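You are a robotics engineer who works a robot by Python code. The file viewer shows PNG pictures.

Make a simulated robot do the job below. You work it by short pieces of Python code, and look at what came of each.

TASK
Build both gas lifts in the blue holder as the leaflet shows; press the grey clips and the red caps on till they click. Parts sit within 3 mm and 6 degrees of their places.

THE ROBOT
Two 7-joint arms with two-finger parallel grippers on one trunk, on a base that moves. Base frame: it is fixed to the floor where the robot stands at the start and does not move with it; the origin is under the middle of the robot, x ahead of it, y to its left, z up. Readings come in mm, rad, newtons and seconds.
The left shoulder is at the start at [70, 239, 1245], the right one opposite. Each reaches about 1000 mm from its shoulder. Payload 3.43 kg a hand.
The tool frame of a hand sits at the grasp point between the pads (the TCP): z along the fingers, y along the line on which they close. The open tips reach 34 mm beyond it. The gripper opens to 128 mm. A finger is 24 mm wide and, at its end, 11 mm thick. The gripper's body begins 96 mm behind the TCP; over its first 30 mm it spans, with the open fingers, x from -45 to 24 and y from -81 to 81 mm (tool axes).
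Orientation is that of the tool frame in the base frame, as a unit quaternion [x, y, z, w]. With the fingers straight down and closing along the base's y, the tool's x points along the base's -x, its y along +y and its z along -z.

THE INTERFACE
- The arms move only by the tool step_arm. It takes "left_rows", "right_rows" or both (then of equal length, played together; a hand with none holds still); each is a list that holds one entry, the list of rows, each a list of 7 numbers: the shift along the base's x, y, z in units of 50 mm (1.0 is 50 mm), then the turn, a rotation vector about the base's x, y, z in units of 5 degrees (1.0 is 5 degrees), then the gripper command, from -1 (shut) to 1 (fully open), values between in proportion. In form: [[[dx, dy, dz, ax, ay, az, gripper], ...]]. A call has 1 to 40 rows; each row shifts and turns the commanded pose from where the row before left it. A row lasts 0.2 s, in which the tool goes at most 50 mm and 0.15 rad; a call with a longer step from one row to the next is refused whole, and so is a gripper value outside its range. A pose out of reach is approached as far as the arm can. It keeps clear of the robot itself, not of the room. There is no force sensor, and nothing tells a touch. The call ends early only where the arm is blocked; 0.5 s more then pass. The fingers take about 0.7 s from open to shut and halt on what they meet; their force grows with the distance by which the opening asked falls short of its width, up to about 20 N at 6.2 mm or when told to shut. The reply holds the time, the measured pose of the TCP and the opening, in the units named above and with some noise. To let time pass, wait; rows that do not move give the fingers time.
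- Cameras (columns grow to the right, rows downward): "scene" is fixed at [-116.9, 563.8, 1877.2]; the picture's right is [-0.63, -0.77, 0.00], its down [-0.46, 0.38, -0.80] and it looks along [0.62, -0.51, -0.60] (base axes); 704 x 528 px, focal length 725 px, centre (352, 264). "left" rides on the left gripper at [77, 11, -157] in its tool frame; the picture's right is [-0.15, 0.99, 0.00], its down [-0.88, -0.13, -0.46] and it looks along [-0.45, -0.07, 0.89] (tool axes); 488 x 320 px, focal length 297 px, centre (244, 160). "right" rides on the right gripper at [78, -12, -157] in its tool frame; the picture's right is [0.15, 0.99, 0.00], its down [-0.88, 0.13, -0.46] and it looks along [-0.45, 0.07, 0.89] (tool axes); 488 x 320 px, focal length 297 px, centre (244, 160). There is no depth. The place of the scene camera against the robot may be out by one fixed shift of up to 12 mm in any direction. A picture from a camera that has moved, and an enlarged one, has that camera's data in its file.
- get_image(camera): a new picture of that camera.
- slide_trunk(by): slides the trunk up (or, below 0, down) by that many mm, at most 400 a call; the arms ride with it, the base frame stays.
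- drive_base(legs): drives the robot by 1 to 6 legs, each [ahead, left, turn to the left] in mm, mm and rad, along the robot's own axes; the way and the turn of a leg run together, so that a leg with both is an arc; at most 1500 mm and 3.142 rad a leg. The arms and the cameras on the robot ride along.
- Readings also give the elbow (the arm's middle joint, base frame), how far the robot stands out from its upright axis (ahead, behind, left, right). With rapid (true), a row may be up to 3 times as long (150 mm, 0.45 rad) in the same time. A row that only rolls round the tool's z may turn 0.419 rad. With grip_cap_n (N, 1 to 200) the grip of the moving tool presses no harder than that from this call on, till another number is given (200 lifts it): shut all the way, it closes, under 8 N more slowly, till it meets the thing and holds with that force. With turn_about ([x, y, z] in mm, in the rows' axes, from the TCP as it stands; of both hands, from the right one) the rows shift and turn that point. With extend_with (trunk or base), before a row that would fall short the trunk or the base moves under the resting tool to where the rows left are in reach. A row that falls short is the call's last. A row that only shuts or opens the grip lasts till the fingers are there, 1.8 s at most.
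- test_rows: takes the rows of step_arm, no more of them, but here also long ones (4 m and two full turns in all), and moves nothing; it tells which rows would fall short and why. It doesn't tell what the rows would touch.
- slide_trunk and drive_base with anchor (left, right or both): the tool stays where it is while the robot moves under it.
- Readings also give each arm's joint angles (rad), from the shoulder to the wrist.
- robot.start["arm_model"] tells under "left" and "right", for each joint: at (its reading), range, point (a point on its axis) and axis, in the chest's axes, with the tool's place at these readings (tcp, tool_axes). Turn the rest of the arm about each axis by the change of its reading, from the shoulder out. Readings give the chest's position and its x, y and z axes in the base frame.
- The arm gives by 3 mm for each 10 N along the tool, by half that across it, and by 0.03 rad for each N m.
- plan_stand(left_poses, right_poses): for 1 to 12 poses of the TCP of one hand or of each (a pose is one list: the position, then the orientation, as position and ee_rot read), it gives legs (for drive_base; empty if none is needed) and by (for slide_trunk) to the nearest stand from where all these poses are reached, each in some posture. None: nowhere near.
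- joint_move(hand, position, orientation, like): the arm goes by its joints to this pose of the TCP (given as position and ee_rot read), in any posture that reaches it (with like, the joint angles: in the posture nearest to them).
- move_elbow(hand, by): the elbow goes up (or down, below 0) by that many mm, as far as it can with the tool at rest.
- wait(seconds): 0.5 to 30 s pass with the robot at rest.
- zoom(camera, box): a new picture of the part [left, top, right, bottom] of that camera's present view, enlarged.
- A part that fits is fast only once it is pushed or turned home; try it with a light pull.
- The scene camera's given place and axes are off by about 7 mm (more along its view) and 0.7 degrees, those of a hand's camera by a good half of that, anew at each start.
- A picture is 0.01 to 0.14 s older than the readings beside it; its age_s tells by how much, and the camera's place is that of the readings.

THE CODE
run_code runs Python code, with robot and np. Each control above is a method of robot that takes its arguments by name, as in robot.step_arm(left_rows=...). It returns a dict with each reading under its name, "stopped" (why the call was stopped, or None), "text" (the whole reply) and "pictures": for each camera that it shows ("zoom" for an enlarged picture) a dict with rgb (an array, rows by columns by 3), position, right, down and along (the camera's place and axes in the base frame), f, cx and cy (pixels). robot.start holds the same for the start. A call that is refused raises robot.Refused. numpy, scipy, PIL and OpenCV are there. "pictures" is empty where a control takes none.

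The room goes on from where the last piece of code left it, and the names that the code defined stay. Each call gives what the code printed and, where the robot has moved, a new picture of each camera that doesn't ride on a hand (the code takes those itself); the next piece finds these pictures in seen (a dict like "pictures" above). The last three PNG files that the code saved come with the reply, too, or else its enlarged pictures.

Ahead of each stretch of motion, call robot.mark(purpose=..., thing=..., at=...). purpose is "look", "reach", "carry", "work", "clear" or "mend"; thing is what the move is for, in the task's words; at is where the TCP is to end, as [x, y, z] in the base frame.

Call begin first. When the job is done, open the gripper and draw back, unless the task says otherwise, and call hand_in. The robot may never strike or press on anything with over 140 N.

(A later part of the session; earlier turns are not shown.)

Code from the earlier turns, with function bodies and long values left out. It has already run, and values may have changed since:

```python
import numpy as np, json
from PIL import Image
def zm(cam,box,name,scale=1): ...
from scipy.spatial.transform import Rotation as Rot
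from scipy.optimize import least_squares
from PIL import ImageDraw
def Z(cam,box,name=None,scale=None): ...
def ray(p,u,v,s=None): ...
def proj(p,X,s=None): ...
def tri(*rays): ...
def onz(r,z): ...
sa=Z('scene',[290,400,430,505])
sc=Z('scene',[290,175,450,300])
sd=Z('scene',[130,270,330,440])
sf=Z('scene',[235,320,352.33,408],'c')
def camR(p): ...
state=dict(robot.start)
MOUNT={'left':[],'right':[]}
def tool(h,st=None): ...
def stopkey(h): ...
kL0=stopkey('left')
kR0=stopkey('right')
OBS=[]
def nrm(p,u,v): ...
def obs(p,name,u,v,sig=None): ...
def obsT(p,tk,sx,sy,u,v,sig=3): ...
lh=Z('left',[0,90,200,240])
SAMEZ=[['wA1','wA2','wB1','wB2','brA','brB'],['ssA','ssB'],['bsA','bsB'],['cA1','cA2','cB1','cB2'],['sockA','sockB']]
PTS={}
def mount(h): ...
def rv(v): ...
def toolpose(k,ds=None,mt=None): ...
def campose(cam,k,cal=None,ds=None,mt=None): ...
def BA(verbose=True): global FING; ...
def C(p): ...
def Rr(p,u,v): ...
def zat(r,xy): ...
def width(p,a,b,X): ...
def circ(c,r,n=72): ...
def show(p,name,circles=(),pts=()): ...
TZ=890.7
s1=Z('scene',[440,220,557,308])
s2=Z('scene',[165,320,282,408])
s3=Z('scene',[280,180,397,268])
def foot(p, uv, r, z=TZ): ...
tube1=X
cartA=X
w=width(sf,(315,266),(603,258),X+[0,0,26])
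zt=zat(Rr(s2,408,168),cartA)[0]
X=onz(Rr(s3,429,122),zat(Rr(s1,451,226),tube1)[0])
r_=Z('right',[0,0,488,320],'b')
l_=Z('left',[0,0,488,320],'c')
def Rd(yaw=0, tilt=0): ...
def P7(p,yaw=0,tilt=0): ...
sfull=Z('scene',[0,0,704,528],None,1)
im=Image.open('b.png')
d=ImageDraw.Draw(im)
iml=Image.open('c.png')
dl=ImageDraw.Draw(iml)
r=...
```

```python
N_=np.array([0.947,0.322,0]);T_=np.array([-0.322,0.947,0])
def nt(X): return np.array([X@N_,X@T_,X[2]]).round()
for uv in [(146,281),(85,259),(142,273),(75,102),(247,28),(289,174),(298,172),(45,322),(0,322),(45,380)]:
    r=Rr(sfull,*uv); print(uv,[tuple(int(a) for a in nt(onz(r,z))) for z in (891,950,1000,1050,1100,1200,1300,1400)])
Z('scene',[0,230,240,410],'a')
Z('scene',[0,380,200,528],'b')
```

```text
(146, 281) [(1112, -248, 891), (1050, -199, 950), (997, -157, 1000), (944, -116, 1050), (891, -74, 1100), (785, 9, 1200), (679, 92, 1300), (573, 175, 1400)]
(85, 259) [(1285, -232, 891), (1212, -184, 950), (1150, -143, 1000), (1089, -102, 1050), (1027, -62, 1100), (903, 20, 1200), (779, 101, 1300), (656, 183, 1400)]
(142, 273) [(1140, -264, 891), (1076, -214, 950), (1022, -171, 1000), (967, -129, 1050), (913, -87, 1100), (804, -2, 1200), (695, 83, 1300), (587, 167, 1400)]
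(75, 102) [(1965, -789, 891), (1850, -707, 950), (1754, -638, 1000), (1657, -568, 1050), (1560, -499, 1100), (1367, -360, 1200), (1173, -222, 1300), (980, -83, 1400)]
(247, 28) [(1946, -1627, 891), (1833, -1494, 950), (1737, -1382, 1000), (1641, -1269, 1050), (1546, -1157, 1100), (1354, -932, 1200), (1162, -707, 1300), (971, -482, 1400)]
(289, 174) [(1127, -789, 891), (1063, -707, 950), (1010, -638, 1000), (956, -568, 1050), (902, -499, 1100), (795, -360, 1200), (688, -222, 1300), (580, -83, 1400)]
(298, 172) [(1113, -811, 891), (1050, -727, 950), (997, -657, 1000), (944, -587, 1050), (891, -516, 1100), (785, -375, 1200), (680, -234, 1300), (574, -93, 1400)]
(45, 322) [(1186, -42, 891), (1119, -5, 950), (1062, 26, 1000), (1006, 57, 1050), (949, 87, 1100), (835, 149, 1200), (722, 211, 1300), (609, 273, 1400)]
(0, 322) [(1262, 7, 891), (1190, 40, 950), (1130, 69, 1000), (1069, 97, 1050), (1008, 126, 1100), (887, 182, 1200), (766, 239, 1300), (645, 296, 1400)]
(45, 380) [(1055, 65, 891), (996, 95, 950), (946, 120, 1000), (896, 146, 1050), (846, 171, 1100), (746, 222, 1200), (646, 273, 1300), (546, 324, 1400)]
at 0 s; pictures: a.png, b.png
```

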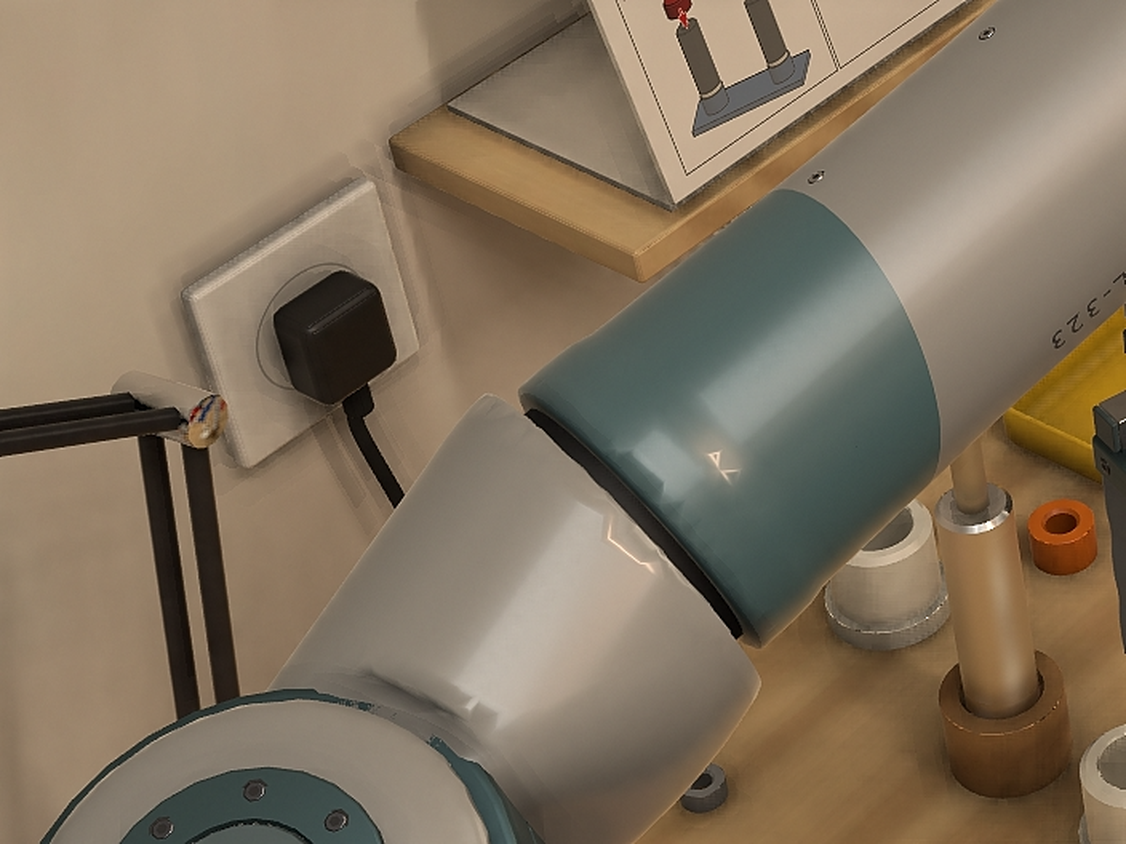

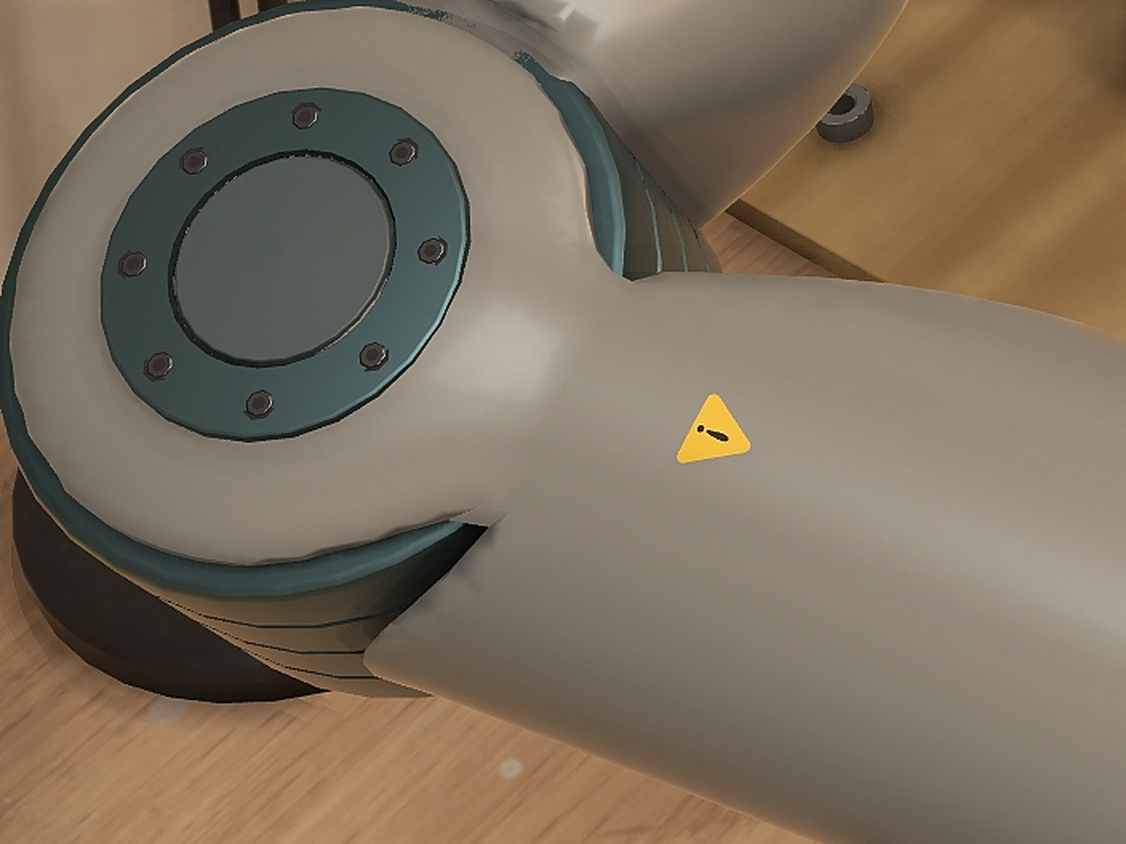

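```python
for uv in [(338,197),(340,187),(385,150),(420,120)]:
    r=Rr(sfull,*uv); print(uv,[tuple(int(a) for a in nt(onz(r,z))) for z in (800,850,880)])
for uv in [(740,440),(900,355),(860,80),(765,0)]:
    print('L',uv,nt(onz(Rr(l_,*uv),880)),nt(onz(Rr(l_,*uv),950)))
print('lamp foot',nt(onz(Rr(sfull,45,503),880)),nt(onz(Rr(sfull,3,470),880)))
sw=Z('scene',[0,230,240,410])
for n in (1020,1080,1140):
    P=[]
    for uv in [(186,295),(373,178),(418,340),(243,468),(391,138)]:
        o,d=Rr(sw,*uv); P.append(o+d*(n-o@N_)/(d@N_))
    o,d=Rr(sw,642,248); F=onz((o,d),P[4][2])
    print(n,np.linalg.norm(P[0]-P[1]),np.linalg.norm(P[1]-P[2]),'shelf',nt(P[4]),nt(F),F[2]-zat(Rr(sw,645,282),F)[0])
AM=robot.start['arm_model']
def fk(h,q):
    m=AM[h]; R=np.eye(3); t=np.zeros(3); pts=[]
    for i in range(7):
        a=np.array(m['axis'][i]);a/=np.linalg.norm(a); p=np.array(m['point'][i]); pts.append(R@p+t)
        Ri=rv(a*(q[i]-m['at'][i])); t=t+R@(p-Ri@p); R=R@Ri
    return R@np.array(m['tcp'])+t,R@np.array(m['tool_axes']).T,np.array(pts)
def chest(st=None):
    st=state if st is None else st
    return np.array(st['chest position'],float),np.array(st['chest axes'],float).T
for h in ('left','right'):
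    p,R,pts=fk(h,state[h+'_joint angles']); c,Rc=chest(); print(c+Rc@p,c+Rc@pts[3],state[h+'_elbow'])
Z('scene',[280,100,440,220],'a')
```

```text
(338, 197) [(1034, -886, 800), (989, -818, 850), (962, -777, 880)]
(340, 187) [(1059, -934, 800), (1013, -864, 850), (985, -822, 880)]
(385, 150) [(1063, -1196, 800), (1017, -1114, 850), (989, -1064, 880)]
(420, 120) [(1071, -1442, 800), (1025, -1348, 850), (997, -1291, 880)]
L (740, 440) [881.  84. 880.] [815.  77. 950.]
L (900, 355) [854. 235. 880.] [792. 204. 950.]
L (860, 80) [610. 249. 880.] [586. 216. 950.]
L (765, 0) [531. 203. 880.] [519. 177. 950.]
lamp foot [849. 235. 880.] [958. 230. 880.]
1020 83.7971871091947 78.56524020891742 shelf [1020.  -54. 1107.] [ 893.  -57. 1107.] 15.180505479321482
1080 89.16200056611106 83.59509708668361 shelf [1080.  -93. 1058.] [ 945.  -96. 1058.] 16.152382733054765
1140 94.5268140230273 88.62495396445013 shelf [1140. -132. 1010.] [ 997. -136. 1010.] 17.124259986788047
[ 491.49  164.4  1174.69] [ 422.69  477.84 1302.11] [422.9, 476.5, 1304.9]
[ 439.15 -350.03 1150.42] [ 285.67 -611.   1235.49] [287.8, -610.1, 1237.6]
at 0 s; pictures: a.png
```

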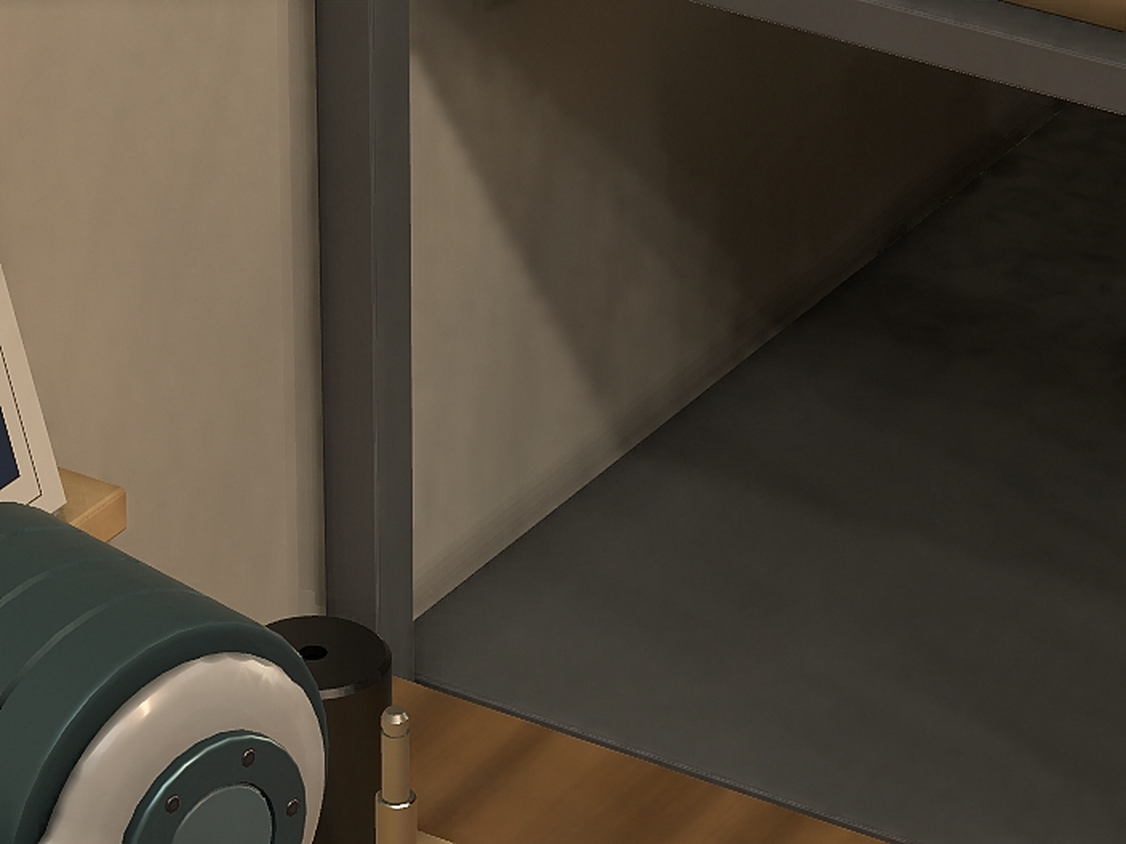

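```python
CMD={h:dict(p=tool(h)[0].copy(),R=Rd(0),o=128.) for h in ('left','right')}
LOG=[]
def upd(r):
    for k,v in r.items():
        if k not in ('pictures','text'): state[k]=v
    LOG.append({k:v for k,v in r.items() if k not in ('pictures',)})
    return r
def G(o): return float(np.clip(2*o/128-1,-1,1))
def curve(P,rad):
    P=[np.asarray(p,float) for p in P]; Q=[P[0]]
    for p in P[1:]:
        if np.linalg.norm(p-Q[-1])>1e-6: Q.append(p)
    if len(Q)==1: return np.array([Q[0],Q[0]])
    out=[Q[0]]
    for i in range(1,len(Q)-1):
        a,b,c=Q[i-1],Q[i],Q[i+1]; la_,lc=np.linalg.norm(b-a),np.linalg.norm(c-b)
        ra_=min(rad,la_*(0.5 if i>1 else 0.8)); rc=min(rad,lc*(0.5 if i<len(Q)-2 else 0.8))
        A=b+(a-b)*ra_/la_; Cc=b+(c-b)*rc/lc
        for t in np.linspace(0,1,15): out.append((1-t)**2*A+2*t*(1-t)*b+t*t*Cc)
    out.append(Q[-1]); return np.array(out)
def plan(h,P,R=None,o=None,v=200,rad=40,rwin=(0,1),owin=(0,1),n=None,hold=0):
    c=CMD[h]; pts=curve([c['p']]+list(P),rad); s=np.r_[0,np.cumsum(np.linalg.norm(np.diff(pts,axis=0),axis=1))]; L=s[-1]
    R=c['R'] if R is None else R; w=(R*c['R'].inv()).as_rotvec(); o=c['o'] if o is None else o
    if n is None: n=int(max(np.ceil(L/(v*0.2)*1.45),np.ceil(np.linalg.norm(w)/0.085/(rwin[1]-rwin[0])*1.45),2 if L>4 else 1))
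    tt=np.linspace(0,1,401); vel=np.clip(np.minimum(tt,1-tt)/0.3,0,1); vel=np.sin(vel*np.pi/2)**2*0.9+0.1; F=np.cumsum(vel); F=(F-F[0])/(F[-1]-F[0])
    rows=[]; pp=c['p'].copy(); fr0=0
    for i in range(1,n+1):
        f=np.interp(i/n,tt,F); p=np.array([np.interp(f*L,s,pts[:,j]) for j in range(3)]) if L>0 else pp
        fr=np.clip((f-rwin[0])/(rwin[1]-rwin[0]),0,1); fo=np.clip((f-owin[0])/(owin[1]-owin[0]),0,1)
        rows.append([*((p-pp)/50),*(w*(fr-fr0)/np.radians(5)),G(c['o']+(o-c['o'])*fo)]); pp=p; fr0=fr
    rows+=[[0,0,0,0,0,0,G(o)]]*hold
    return [[float(x) for x in r] for r in rows],dict(p=pts[-1].copy(),R=R,o=o)
def rep(h):
    p,R=tool(h); e=(Rot.from_matrix(R)*CMD[h]['R'].inv()).as_rotvec()
    print(f"t={state['time']} {h} at {p} err {p-CMD[h]['p']} rot(mrad) {e*1000} open {state[h+'_opening']} elbow {state[h+'_elbow']} q {state[h+'_joint angles']} stopped {state['stopped']}")
def go(h,P,test=False,kw={},**k):
    rows,new=plan(h,P,**k)
    if test: print(robot.test_rows(**{h+'_rows':[rows]})['text']); return
    r=upd(robot.step_arm(**{h+'_rows':[rows]},**kw)); CMD[h]=new; rep(h)
    if r['stopped']: print(r['text'])
    return r
def mark(purpose,thing,at): robot.mark(purpose=purpose,thing=thing,at=[float(round(x,1)) for x in at])
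def H(h,X=None,name=None,zoom=6,scale=2):
    # enlarged hand picture round the point X (or the whole view)
    k=stopkey(h)
    if X is None: box=[0,0,488,320]
    else:
        pos,R=campose(h,k); d=R.T@(np.asarray(X,float)-pos); u,v=244+296.8*d[0]/d[2],160+296.8*d[1]/d[2]; w,hh=244/zoom,160/zoom
        u=np.clip(u,w,488-w); v=np.clip(v,hh,320-hh); box=[u-w,v-hh,u+w,v+hh]
    p=Z(h,box,name,scale); p['key']=k; return p
def S(X,name=None,zoom=6,scale=1.4):
    pos,R=campose('scene',None); d=R.T@(np.asarray(X,float)-pos); u,v=352+725.3*d[0]/d[2],264+725.3*d[1]/d[2]; w,hh=352/zoom,264/zoom
    u=np.clip(u,w,704-w); v=np.clip(v,hh,528-hh)
    return Z('scene',[u-w,v-hh,u+w,v+hh],name,scale)
tgt=[761.5,171,1135]
go('left',[[640,168,1165],tgt],o=70,test=True)
mark('reach','gas lift cartridge',[761.5,171,1010])
go('left',[[640,168,1165],tgt],o=70,rad=100)
l1=H('left',None,'a')
l1z=H('left',[761.5,171,1010],'b',zoom=3)
print(MOUNT['left'][-1][0],Rot.from_matrix(MOUNT['left'][-1][1]@MOUNT['left'][0][1].T).as_rotvec()*1000)
```

```text
every row is in reach
t=3.7 left at [ 760.3  172.5 1136.6] err [-1.2  1.5  1.6] rot(mrad) [ 2.  2. -2.] open 70.7 elbow [475.7, 354.4, 1311.6] q [1.737, 0.354, -1.515, 1.028, -1.496, 1.745, -2.461] stopped None
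[  78.43   10.66 -156.42] [-1.58 -0.56 -1.23]
at 4 s; pictures: scene, a.png, b.png
```

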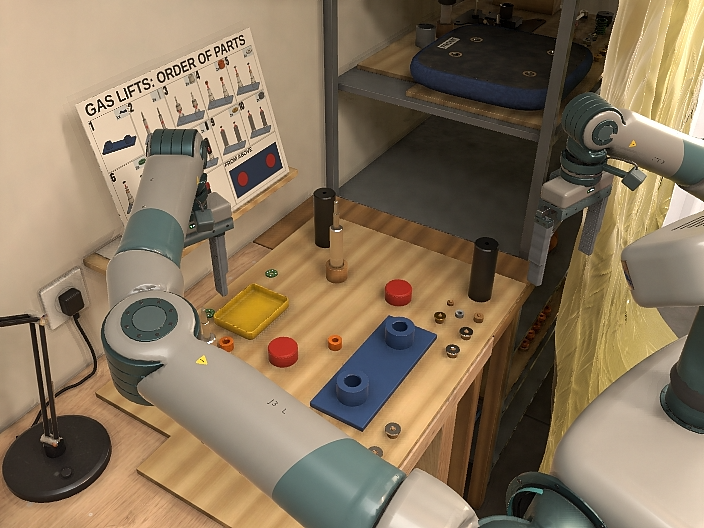

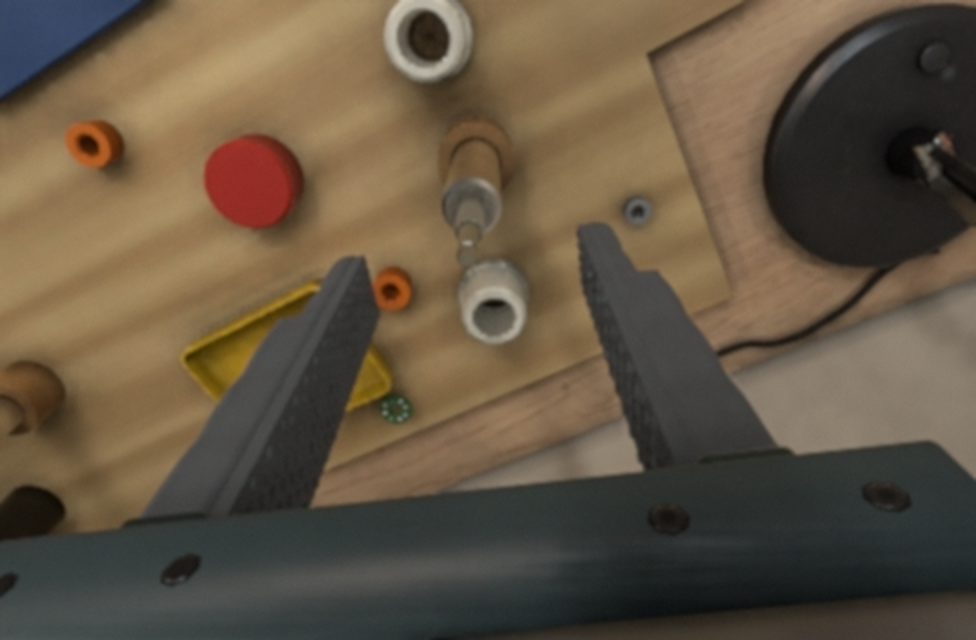

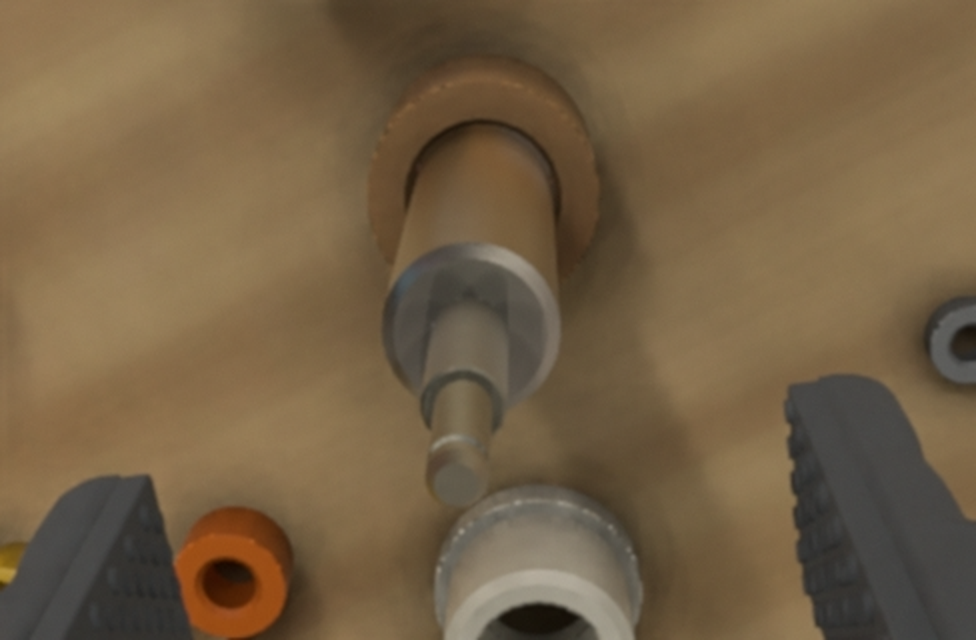

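```python
for uv in [(976,275),(470,483),(720,362)]: print('wall',nt(onz(Rr(l1,*uv),880)))
for uv in [(730,300),(650,55),(330,470)]: print('board',nt(onz(Rr(l1,*uv),TZ)))
g1=onz(Rr(l1,395,408),TZ+5); g2=onz(Rr(sfull,272,272),TZ+5); print(g1,nt(g1),g2,nt(g2))
t1=Z('scene',[190,255,307.3,343],'a',1.6)
l2=H('left',[860,70,900],'b',zoom=2.5)
l3=H('left',[730,-20,910],'c',zoom=3)
```

```text
wall [1027.  203.  880.]
wall [1033. -228.  880.]
wall [1013.   11.  880.]
board [956.  32. 891.]
board [771.  37. 891.]
board [ 956. -325.  891.]
[950.07  72.01 895.7 ] [ 923. -238.  896.] [ 984.64 -104.22  895.7 ] [ 899. -416.  896.]
at 4 s; pictures: a.png, b.png, c.png
```

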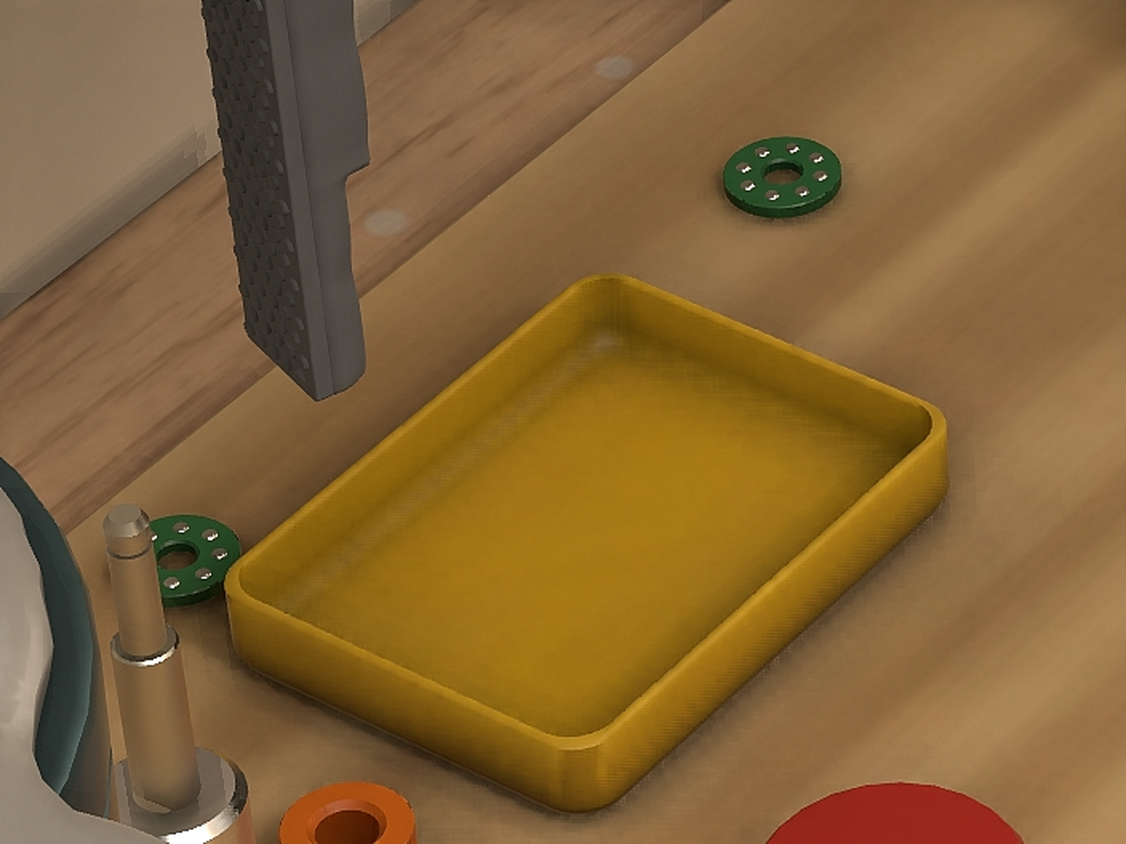

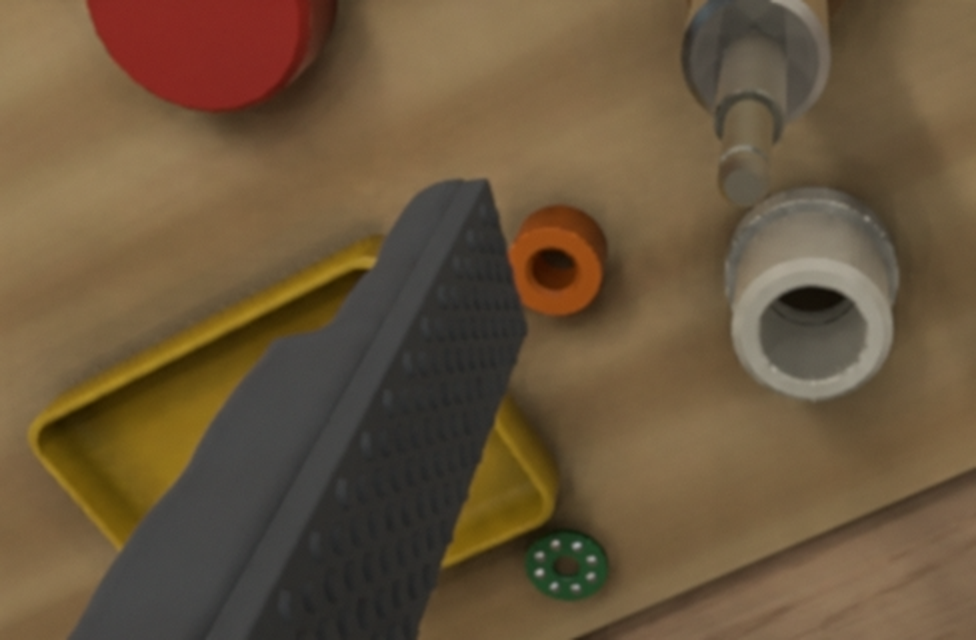

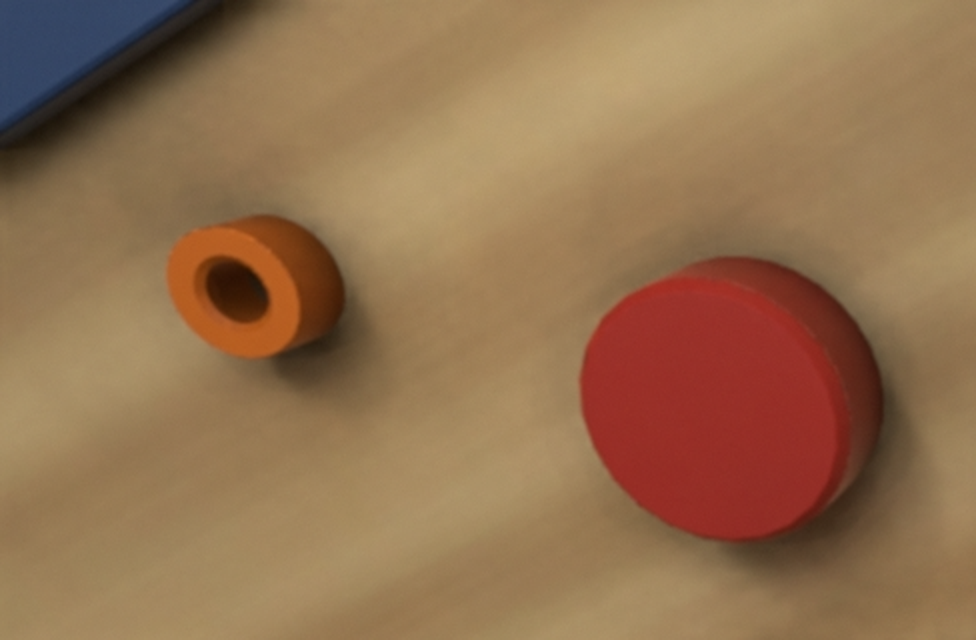

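```python
from scipy.ndimage import map_coordinates, gaussian_filter
def fitc(p,c,r,rng=1.5,arc=None,fixr=False,sign=0,tol=0.25,it=2):
    q=C(p); img=gaussian_filter(p['rgb'].astype(float),(1,1,0)); c=np.array(c,float); rs=np.random.RandomState(0); r0=r
    a=np.linspace(0,2*np.pi,120,endpoint=False) if arc is None else np.radians(np.concatenate([np.arange(x,y,3.) for x,y in arc]))
    for k in range(it):
        rr=np.linspace(r-rng,r+rng,61); U=np.stack([np.cos(a),np.sin(a),0*a],1)
        X=c+U[:,None,:]*rr[None,:,None]; uv=proj(q,X,1)-0.5
        V=np.stack([map_coordinates(img[...,j],[uv[...,1],uv[...,0]],order=1,mode='nearest') for j in range(3)],-1)
        D=np.gradient(V,axis=1); g=np.linalg.norm(D,axis=-1)
        if sign: g=g*(np.sign(D.sum(-1))==sign)
        g=gaussian_filter(g,(0,1.5)); j=g.argmax(1); ok=(j>1)&(j<59); E=X[np.arange(len(a)),j][ok][:,:2]
        best=None
        for t in range(300):
            s=E[rs.choice(len(E),3,replace=False)]; A=2*(s[1:]-s[0]); b=(s[1:]**2).sum(1)-(s[0]**2).sum()
            if abs(np.linalg.det(A))<1e-3: continue
            cc=np.linalg.solve(A,b); R_=np.linalg.norm(s[0]-cc)
            if abs(R_-r0)>(0.4 if fixr else 1.2): continue
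            inl=np.abs(np.linalg.norm(E-cc,axis=1)-R_)<tol
            if best is None or inl.sum()>best[0].sum(): best=(inl,cc,R_)
        inl,cc,R_=best
        so=least_squares(lambda x:np.r_[np.linalg.norm(E[inl]-x[:2],axis=1)-x[2],(x[2]-r0)*(30 if fixr else 0)],np.r_[cc,R_])
        c[:2]=so.x[:2]; r=so.x[2]; rng=min(rng,0.8)
    return c,r,round(inl.sum()/len(a),2)
def fo(p,name,c,r,add=True,sig=1.5,**k):
    c,r,f=fitc(p,c,r,**k); print(name,p['cam'],c,round(r,2),f)
    if add: obs(p,name,*proj(C(p),c),sig)
    p.setdefault('circ',[]).append((c,r)); return c
def sheet(ps,name,cols=3,w=420):
    ims=[]
    for p in ps:
        show(p,'/tmp/_t',p.get('circ',[]),[c for c,r in p.get('circ',[])]); im=Image.open('/tmp/_t.png').copy(); ims.append(im.resize((w,int(im.height*w/im.width)),Image.LANCZOS))
    hh=max(i.height for i in ims); out=Image.new('RGB',(w*min(cols,len(ims)),hh*((len(ims)+cols-1)//cols)))
    for i,im in enumerate(ims): out.paste(im,(w*(i%cols),hh*(i//cols)))
    out.save(name+'.png')
kL1=stopkey('left')
ps=[]
for n,c,r in [('or1',[843.8,96.3,909],13.5),('or2',[714,-69,909],13.5),('cap1',[754,26,919],28),('g1',[950,72,894.7],13.5),('clipA',[814.7,273,900],9.3),('sl1',[688.3,153.5,935.7],14.8)]:
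    p=H('left',c); fo(p,n,c,r,add=False,rng=3); ps.append(p)
sheet(ps,'a')
ps2=[]
for n,c,r in [('or2',[714,-69,909],13.5),('cap1',[754,26,919],28),('g2',[984.6,-104,894.7],13.5),('cap2',[751,-265,919],28),('sockA',PTS['sockA'],28),('sockB',PTS['sockB'],28)]:
    p=S(c,zoom=10); fo(p,n,c,r,add=False,rng=2.5); ps2.append(p)
sheet(ps2,'b')
lf3=H('left',tool('left')[0]+[0,-35,-34],'c')
```

```text
or1 left [843.9   94.43 909.  ] 13.47 0.81
or2 left [717.04 -71.12 909.  ] 13.37 1.0
cap1 left [754.64  25.   919.  ] 28.21 0.74
g1 left [952.23  72.38 894.7 ] 13.82 0.42
clipA left [813.92 270.79 900.  ] 8.88 1.0
sl1 left [688.46 152.06 935.7 ] 14.26 0.8
or2 scene [715.76 -70.41 909.  ] 13.42 0.98
cap1 scene [752.43  25.7  919.  ] 28.22 0.52
g2 scene [ 983.55 -102.13  894.7 ] 13.45 0.93
cap2 scene [ 749.1  -263.57  919.  ] 28.23 0.54
sockA scene [589.09 -10.82 937.88] 27.89 0.93
sockB scene [ 643.55 -171.75  937.89] 27.88 0.94
at 4 s; pictures: _t.png, b.png, c.png
```

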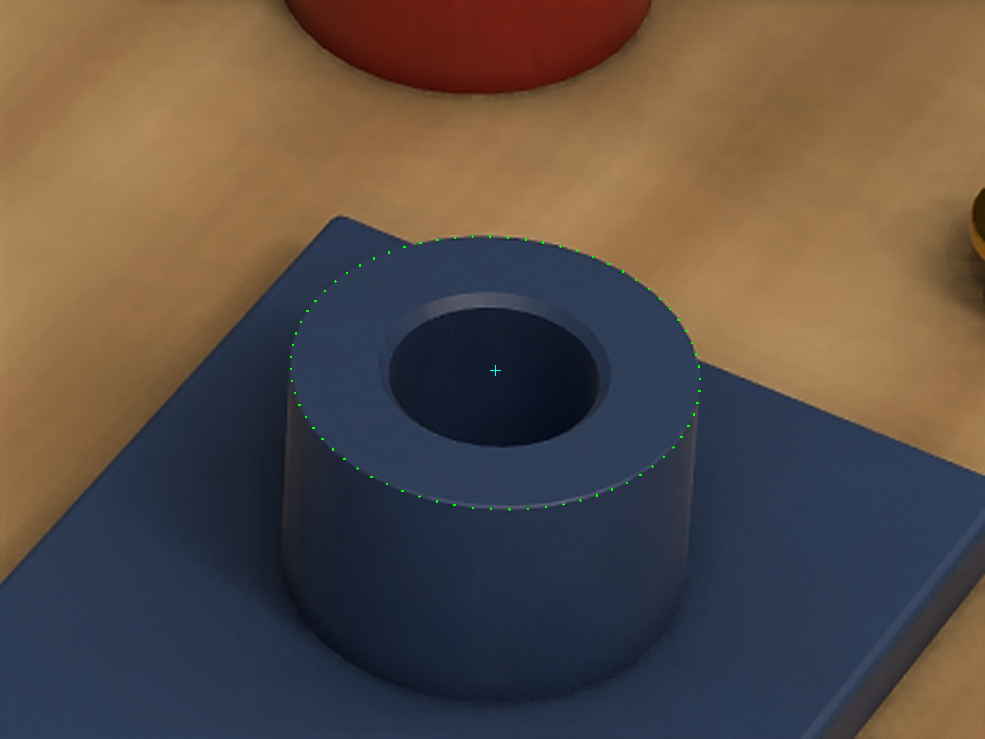

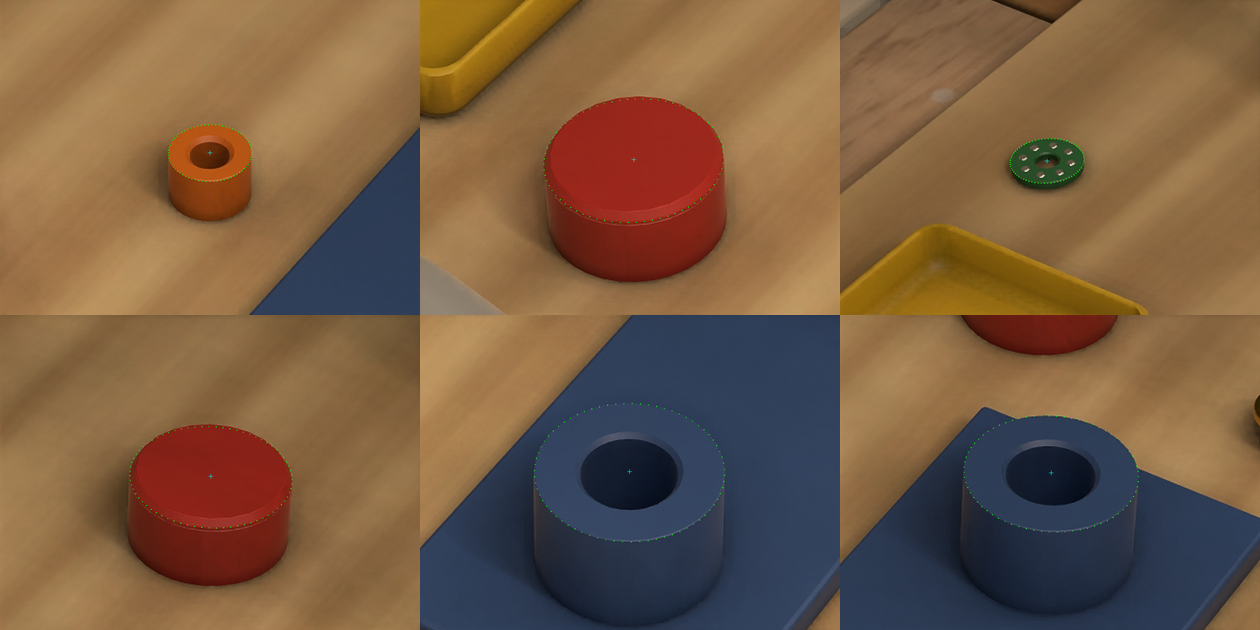

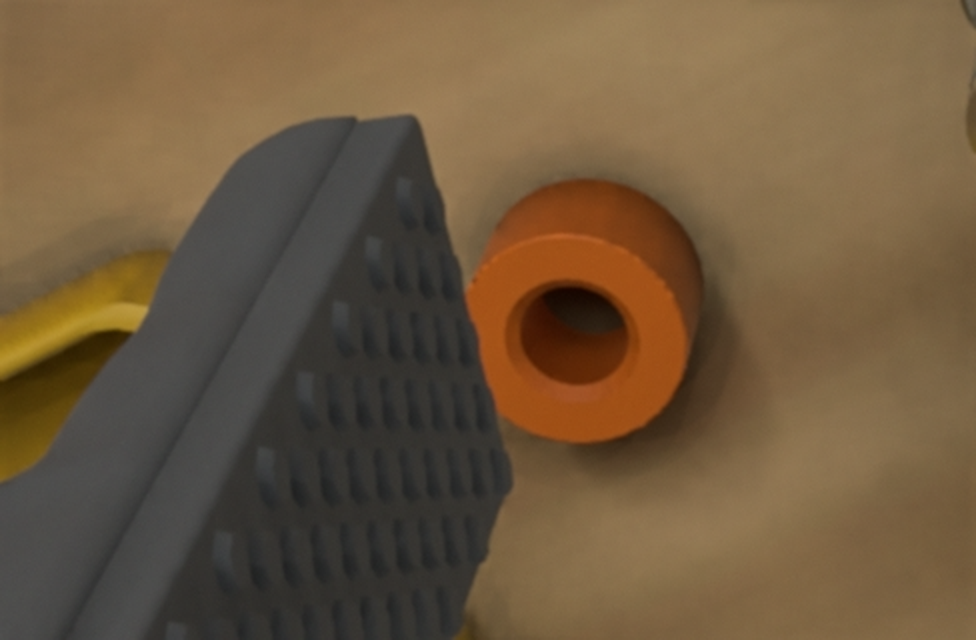

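```python
def render(p,circles=(),pts=()):
    q=C(p); s=p['s']; im=Image.fromarray(p['rgb']); im=im.resize((int(im.width*s),int(im.height*s)),Image.LANCZOS); d=ImageDraw.Draw(im)
    for c,r in circles:
        for u,v in proj(q,c if r is None else circ(c,r,48)): d.ellipse([u-1,v-1,u+1,v+1],fill=(0,255,0))
    for X in pts:
        u,v=proj(q,X); d.line([u-5,v,u+5,v],fill=(0,255,255)); d.line([u,v-5,u,v+5],fill=(0,255,255))
    return im
def show(p,name,circles=(),pts=()): render(p,circles,pts).save(name+'.png')
def sheet(ps,name,cols=3,w=420):
    ims=[]
    for p in ps:
        im=render(p,p.get('circ',[]),[c for c,r in p.get('circ',[]) if r is not None]); ims.append(im.resize((w,int(im.height*w/im.width)),Image.LANCZOS))
    hh=max(i.height for i in ims); out=Image.new('RGB',(w*min(cols,len(ims)),hh*((len(ims)+cols-1)//cols)))
    for i,im in enumerate(ims): out.paste(im,(w*(i%cols),hh*(i//cols)))
    out.save(name+'.png')
def addc(p,name,i=0,sig=1.5): obs(p,name,*proj(C(p),p['circ'][i][0]),sig)
OBS[:]=[o for o in OBS if o['name'] not in ('capA','slA') and not (o['name'] in ('sockA','sockB') and o['cam']=='scene')]
addc(ps[0],'or1');addc(ps[1],'or2');addc(ps[4],'clipA');addc(ps2[0],'or2');addc(ps2[4],'sockA');addc(ps2[5],'sockB')
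fo(s2,'or1',[843.8,96.3,909],13.5,rng=2.5); fo(lh,'or2',[715,-70,909],13.5,rng=3)
obs(t1,'g1',177,556,3);obs(l2,'g1',567,568,2)
obs(t1,'pinA0',125,513,2);obs(l1z,'pinA0',459,485,2)
obsT(t1,kL1,1,-1,317,401,2);obsT(t1,kL1,-1,-1,247,334,2);obsT(lf3,kL1,1,-1,415,115);obsT(lf3,kL1,-1,-1,509,485,5)
SAMEZ+= [['or1','or2'],['clipA','clipB']]
BA(2)
pa=H('left',[761.5,171,1045])
fo(pa,'bodytop',[761.5,171,1018.5],14,add=False,rng=2.5)
fo(pa,'pintop',PTS['pinA0'],2.5,add=False,rng=1)
fo(l1z,'stand',[761.5,171,924],23.7,add=False,rng=2.5)
sheet([pa,l1z],'a',w=640)
```

```text
or1 scene [842.61  95.75 909.  ] 13.42 0.98
or2 left [717.17 -71.36 909.  ] 13.34 0.54
scene [-4.96  1.69 22.25] [-0.   -0.09 -0.5 ] +- [1.71 1.89 1.14] [0.09 0.08 0.05]
left [ 5.66 -0.77  2.44] [-0.04 -0.13 -0.15] +- [0.37 0.51 0.69] [0.13 0.09 0.06]
right [-0.14 -4.47 -3.14] [ 0.04 -0.32  0.21] +- [0.62 0.49 0.69] [0.11 0.15 0.07]
fing [11.74  0.62 33.93] rms 0.5905110408464602
  out right ('right', 0.0) (-1, -1) [-0.33 -3.6 ]
brA [522.85  77.33 905.91] [0.61 0.46 1.  ]
brB [ 644.29 -282.38  905.95] [0.8  0.69 1.  ]
bsA [446.62  99.06 905.76] [0.55 0.46 1.11]
bsB [ 597.27 -346.05  905.75] [0.8  0.74 1.1 ]
cA1 [520.57  23.51 901.77] [0.66 0.55 1.09]
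cA2 [622.52  58.35 901.85] [0.83 0.57 1.12]
cB1 [ 610.15 -240.42  901.72] [0.77 0.71 1.08]
cB2 [ 712.17 -205.46  901.73] [0.99 0.74 1.11]
clipA [814.66 271.13 899.52] [0.87 0.69 1.31]
clipB [ 630.53 -325.84  899.52] [0.91 0.79 1.28]
g1 [955.77  71.15 892.55] [3.11 1.46 3.43]
or1 [844.86  94.26 907.93] [1.01 0.51 1.18]
or2 [717.49 -71.9  907.96] [0.8  0.67 1.17]
pinA0 [ 760.7   169.14 1085.81] [0.58 0.38 1.01]
sockA [588.82 -10.58 938.86] [0.69 0.55 1.01]
sockB [ 643.37 -171.57  938.85] [0.74 0.6  1.01]
ssA [508.49 135.63 899.75] [0.65 0.45 1.21]
ssB [ 668.19 -337.99  899.75] [0.95 0.81 1.2 ]
wA1 [485.19 -14.63 905.93] [0.57 0.51 0.99]
wA2 [466.21  42.17 905.9 ] [0.55 0.47 0.99]
wB1 [ 558.8  -232.44  905.93] [0.66 0.6  0.98]
wB2 [ 577.91 -289.15  905.94] [0.7  0.65 0.99]
('left', 0.0) [-0.1  -0.09  0.02] [ 0.03  0.04 -0.93]
('left', 3.7) [ 0.06  0.07 -0.  ] [-0.05  0.07  0.1 ]
('right', 0.0) [ 0.03  0.02 -0.  ] [-0.32 -0.15  0.28]
bodytop left [ 761.07  168.83 1018.5 ] 13.99 0.87
pintop left [ 760.78  168.88 1085.81] 2.86 0.68
stand left [760.8  168.98 924.  ] 23.79 0.41
at 4 s; pictures: a.png
```

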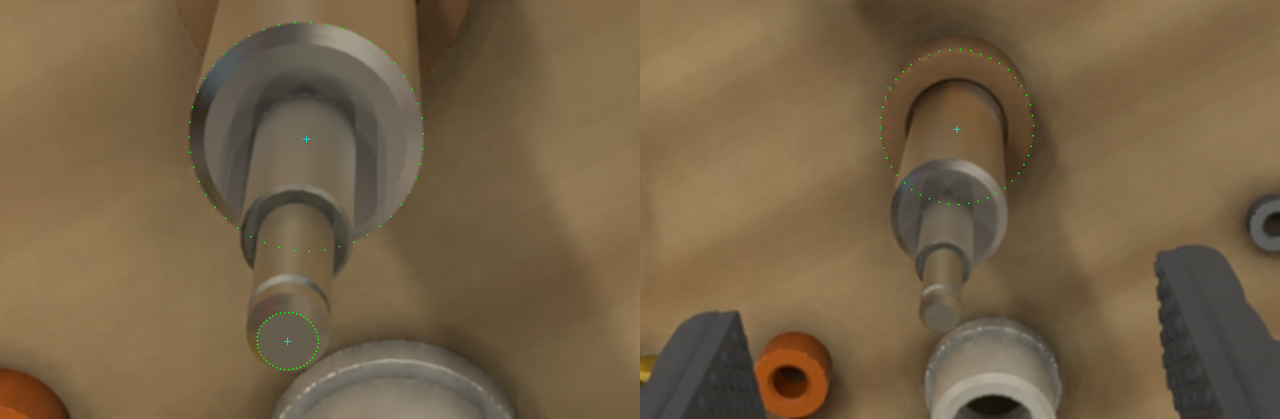

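```python
def est(h): return toolpose(stopkey(h))
def off(h):
    p,R=est(h); return p-CMD[h]['p'],(Rot.from_matrix(R)*CMD[h]['R'].inv()).as_rotvec()
def grip(h,o,rows=1,**kw):
    r=upd(robot.step_arm(**{h+'_rows':[[[0,0,0,0,0,0,G(o)]]*rows]},**kw)); CMD[h]['o']=o; rep(h); return r
e,w=off('left'); print(e,w*1000)
tgt=np.array([760.8,169,1011])-e
go('left',[tgt+[0,0,60],tgt],o=45,v=150,owin=(0.2,1))
e,w=off('left'); print(est('left')[0],e,w*1000)
pa=H('left',[760.8,169,1000],'a',zoom=3)
fo(pa,'bodytop',[761,169,1018.5],14,add=False,rng=2.5)
```

```text
[-1.47  1.28  0.94] [ 2.74  1.78 -1.28]
t=6.0 left at [ 760.9  169.4 1010.5] err [-1.37  1.68  0.44] rot(mrad) [2. 0. 0.] open 45.1 elbow [480.9, 366.8, 1246.7] q [1.574, 0.377, -1.557, 1.098, -1.578, 1.585, -2.424] stopped None
[ 760.82  169.31 1011.17] [-1.45  1.6   1.1 ] [ 1.88  1.54 -0.87]
bodytop left [ 761.83  169.07 1018.5 ] 14.06 0.75
at 6 s; pictures: scene, a.png
```

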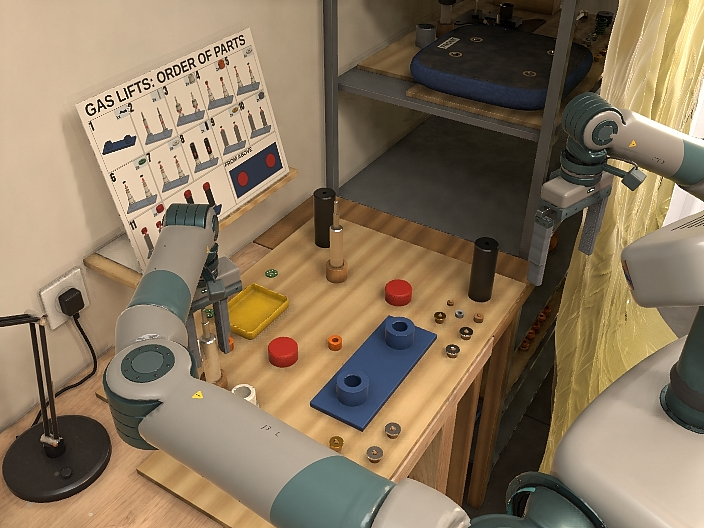

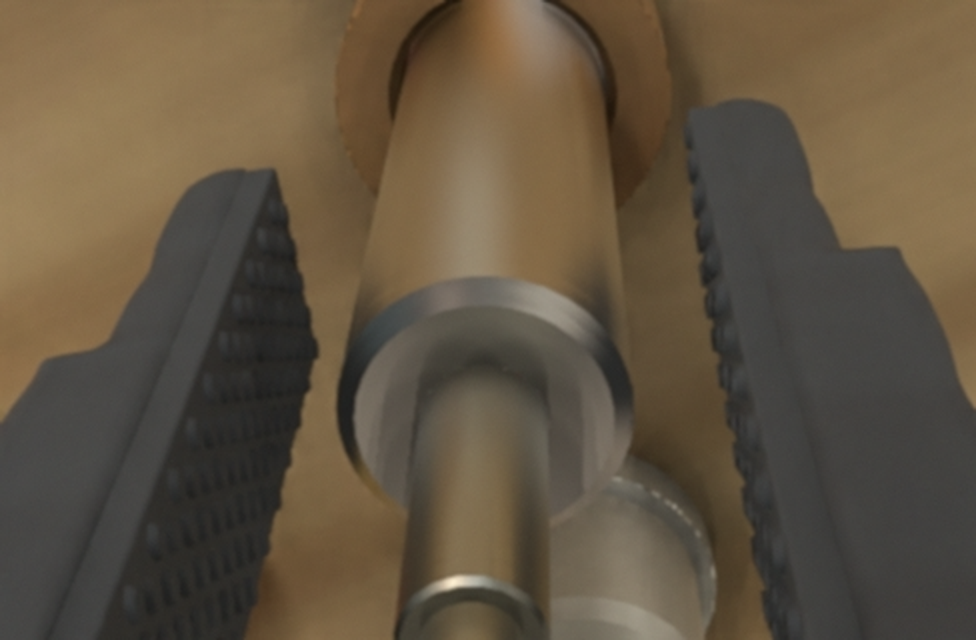

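```python
addc(pa,'btA'); 
grip('left',0)
e,w=off('left'); print(est('left')[0],e,w*1000)
p0=CMD['left']['p']
tgt=np.array([588.8,-10.6,1076])-e
mark('carry','gas lift cartridge',[588.8,-10.6,1018])
go('left',[p0+[0,0,90],tgt+[0,0,25],tgt],R=Rd(19),v=170,rad=40,rwin=(0.2,0.9))
e,w=off('left'); print(est('left')[0],e,w*1000)
pa=H('left',[588.8,-10.6,975],'a',zoom=3)
pb=S([588.8,-10.6,985],'b',zoom=5)
```

```text
t=7.1 left at [ 760.6  169.7 1010.8] err [-1.67  1.98  0.74] rot(mrad) [-2. -2. -2.] open 27.7 elbow [480.7, 367.0, 1245.8] q [1.574, 0.38, -1.555, 1.103, -1.578, 1.581, -2.423] stopped None
[ 760.27  168.97 1011.15] [-2.    1.25  1.08] [-1.3  -2.81 -0.45]
t=10.6 left at [ 588.4  -11.5 1077. ] err [-2.4   0.35  2.08] rot(mrad) [0. 0. 0.] open 27.7 elbow [490.4, 316.7, 1289.5] q [1.669, 0.251, -1.518, 1.635, -1.473, 1.639, -1.421] stopped None
[ 589.06  -10.75 1076.71] [-1.74  1.1   1.79] [1.28 1.07 2.61]
at 11 s; pictures: scene, a.png, b.png
```

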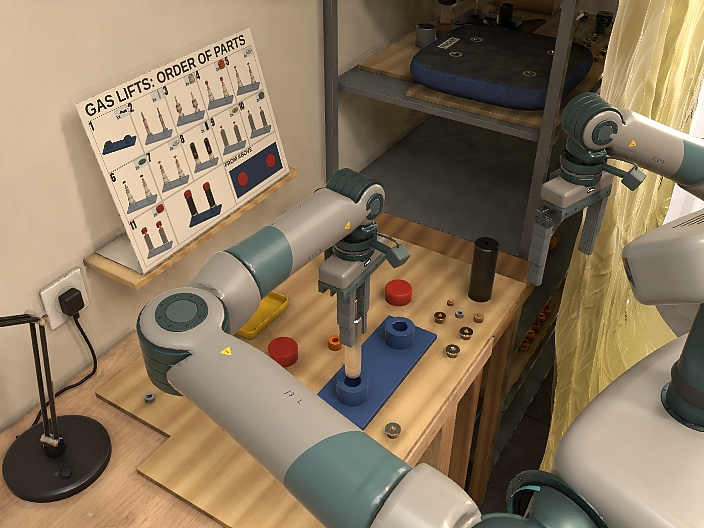

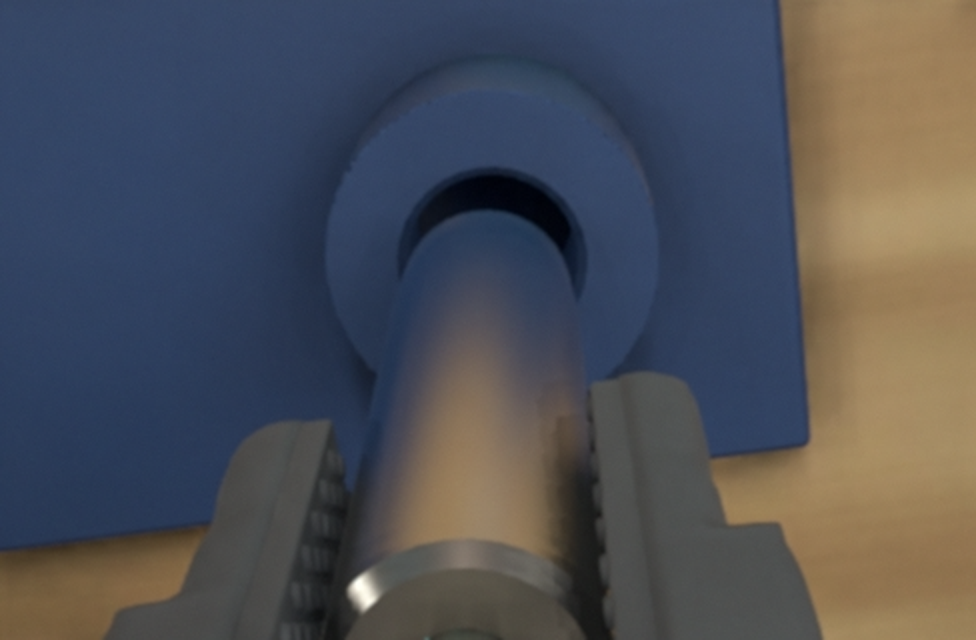

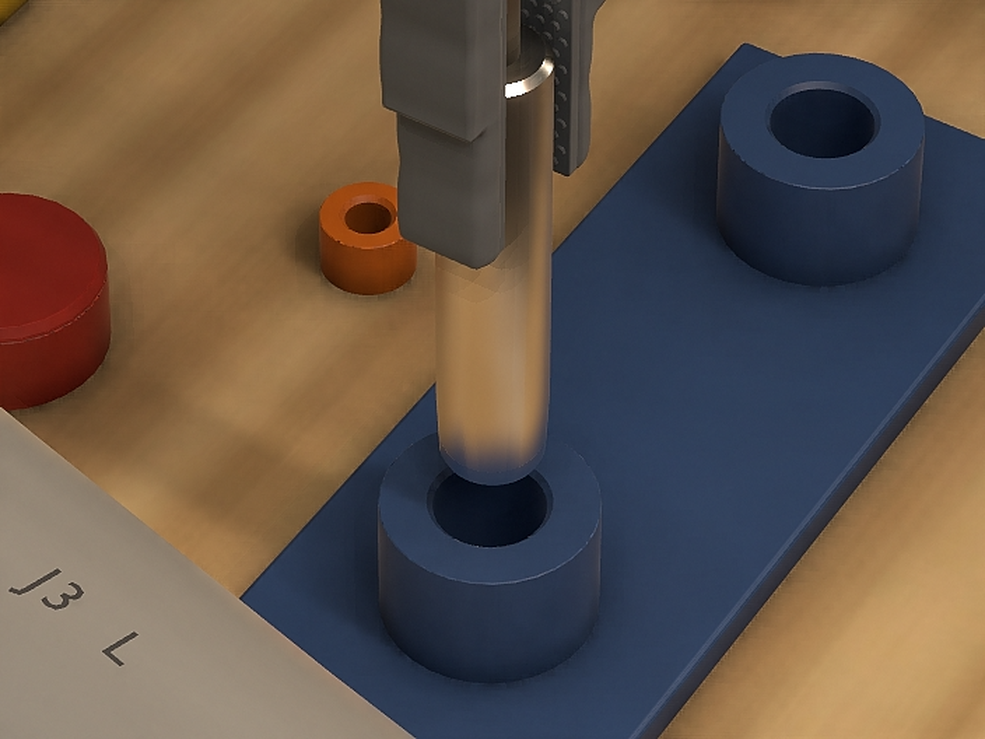

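```python
kL=stopkey('left')
pa6=H('left',[588.8,-10.6,945],zoom=5); pb6=S([588.8,-10.6,950],zoom=10)
fo(pa6,'sockA',PTS['sockA'],27.9,arc=[(70,330)])
p=H('left',PTS['cA2']); 
obs(pa,'cA2',808,445,2)
obsT(pa,kL,1,-1,332,418);obsT(pa,kL,1,1,590,383);obsT(pb,kL,1,-1,555,172,3)
OBS[:]=[o for o in OBS if o['name']!='btA']
BA(1); print(PTS['sockA'],est('left')[0])
a=fo(pa6,'bot',[588.8,-10.6,960],14,add=False,arc=[(125,275)],rng=2.5)
b=fo(pb6,'bot',[588.8,-10.6,958],13,add=False,arc=[(65,215)],rng=2.5)
print(tri(Rr(pa6,*proj(C(pa6),a)),Rr(pb6,*proj(C(pb6),b))))
sheet([pa6,pb6],'a',w=700)
```

```text
sockA left [589.66 -10.21 938.86] 27.82 0.92
scene [-5.33  2.06 22.04] [ 0.   -0.08 -0.52] +- [1.67 1.86 1.13] [0.09 0.08 0.05]
left [ 5.83 -0.66  2.61] [ 0.05 -0.14 -0.16] +- [0.36 0.5  0.66] [0.12 0.09 0.06]
right [-0.06 -4.4  -3.27] [ 0.06 -0.34  0.21] +- [0.5  0.49 0.66] [0.11 0.12 0.07]
fing [11.74  0.66 33.93] rms 0.7202599495750522
  out right ('right', 0.0) (-1, -1) [-0.33 -3.58]
  out scene None (1, -1) [4.64 1.46]
[589.02 -10.37 938.61] [ 588.91  -10.83 1076.69]
bot left [588.84 -11.03 960.  ] 13.24 1.0
bot scene [588.33 -10.5  958.  ] 12.46 1.0
(array([589.48, -11.09, 956.87]), [0.3, 0.3])
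at 11 s; pictures: a.png
```

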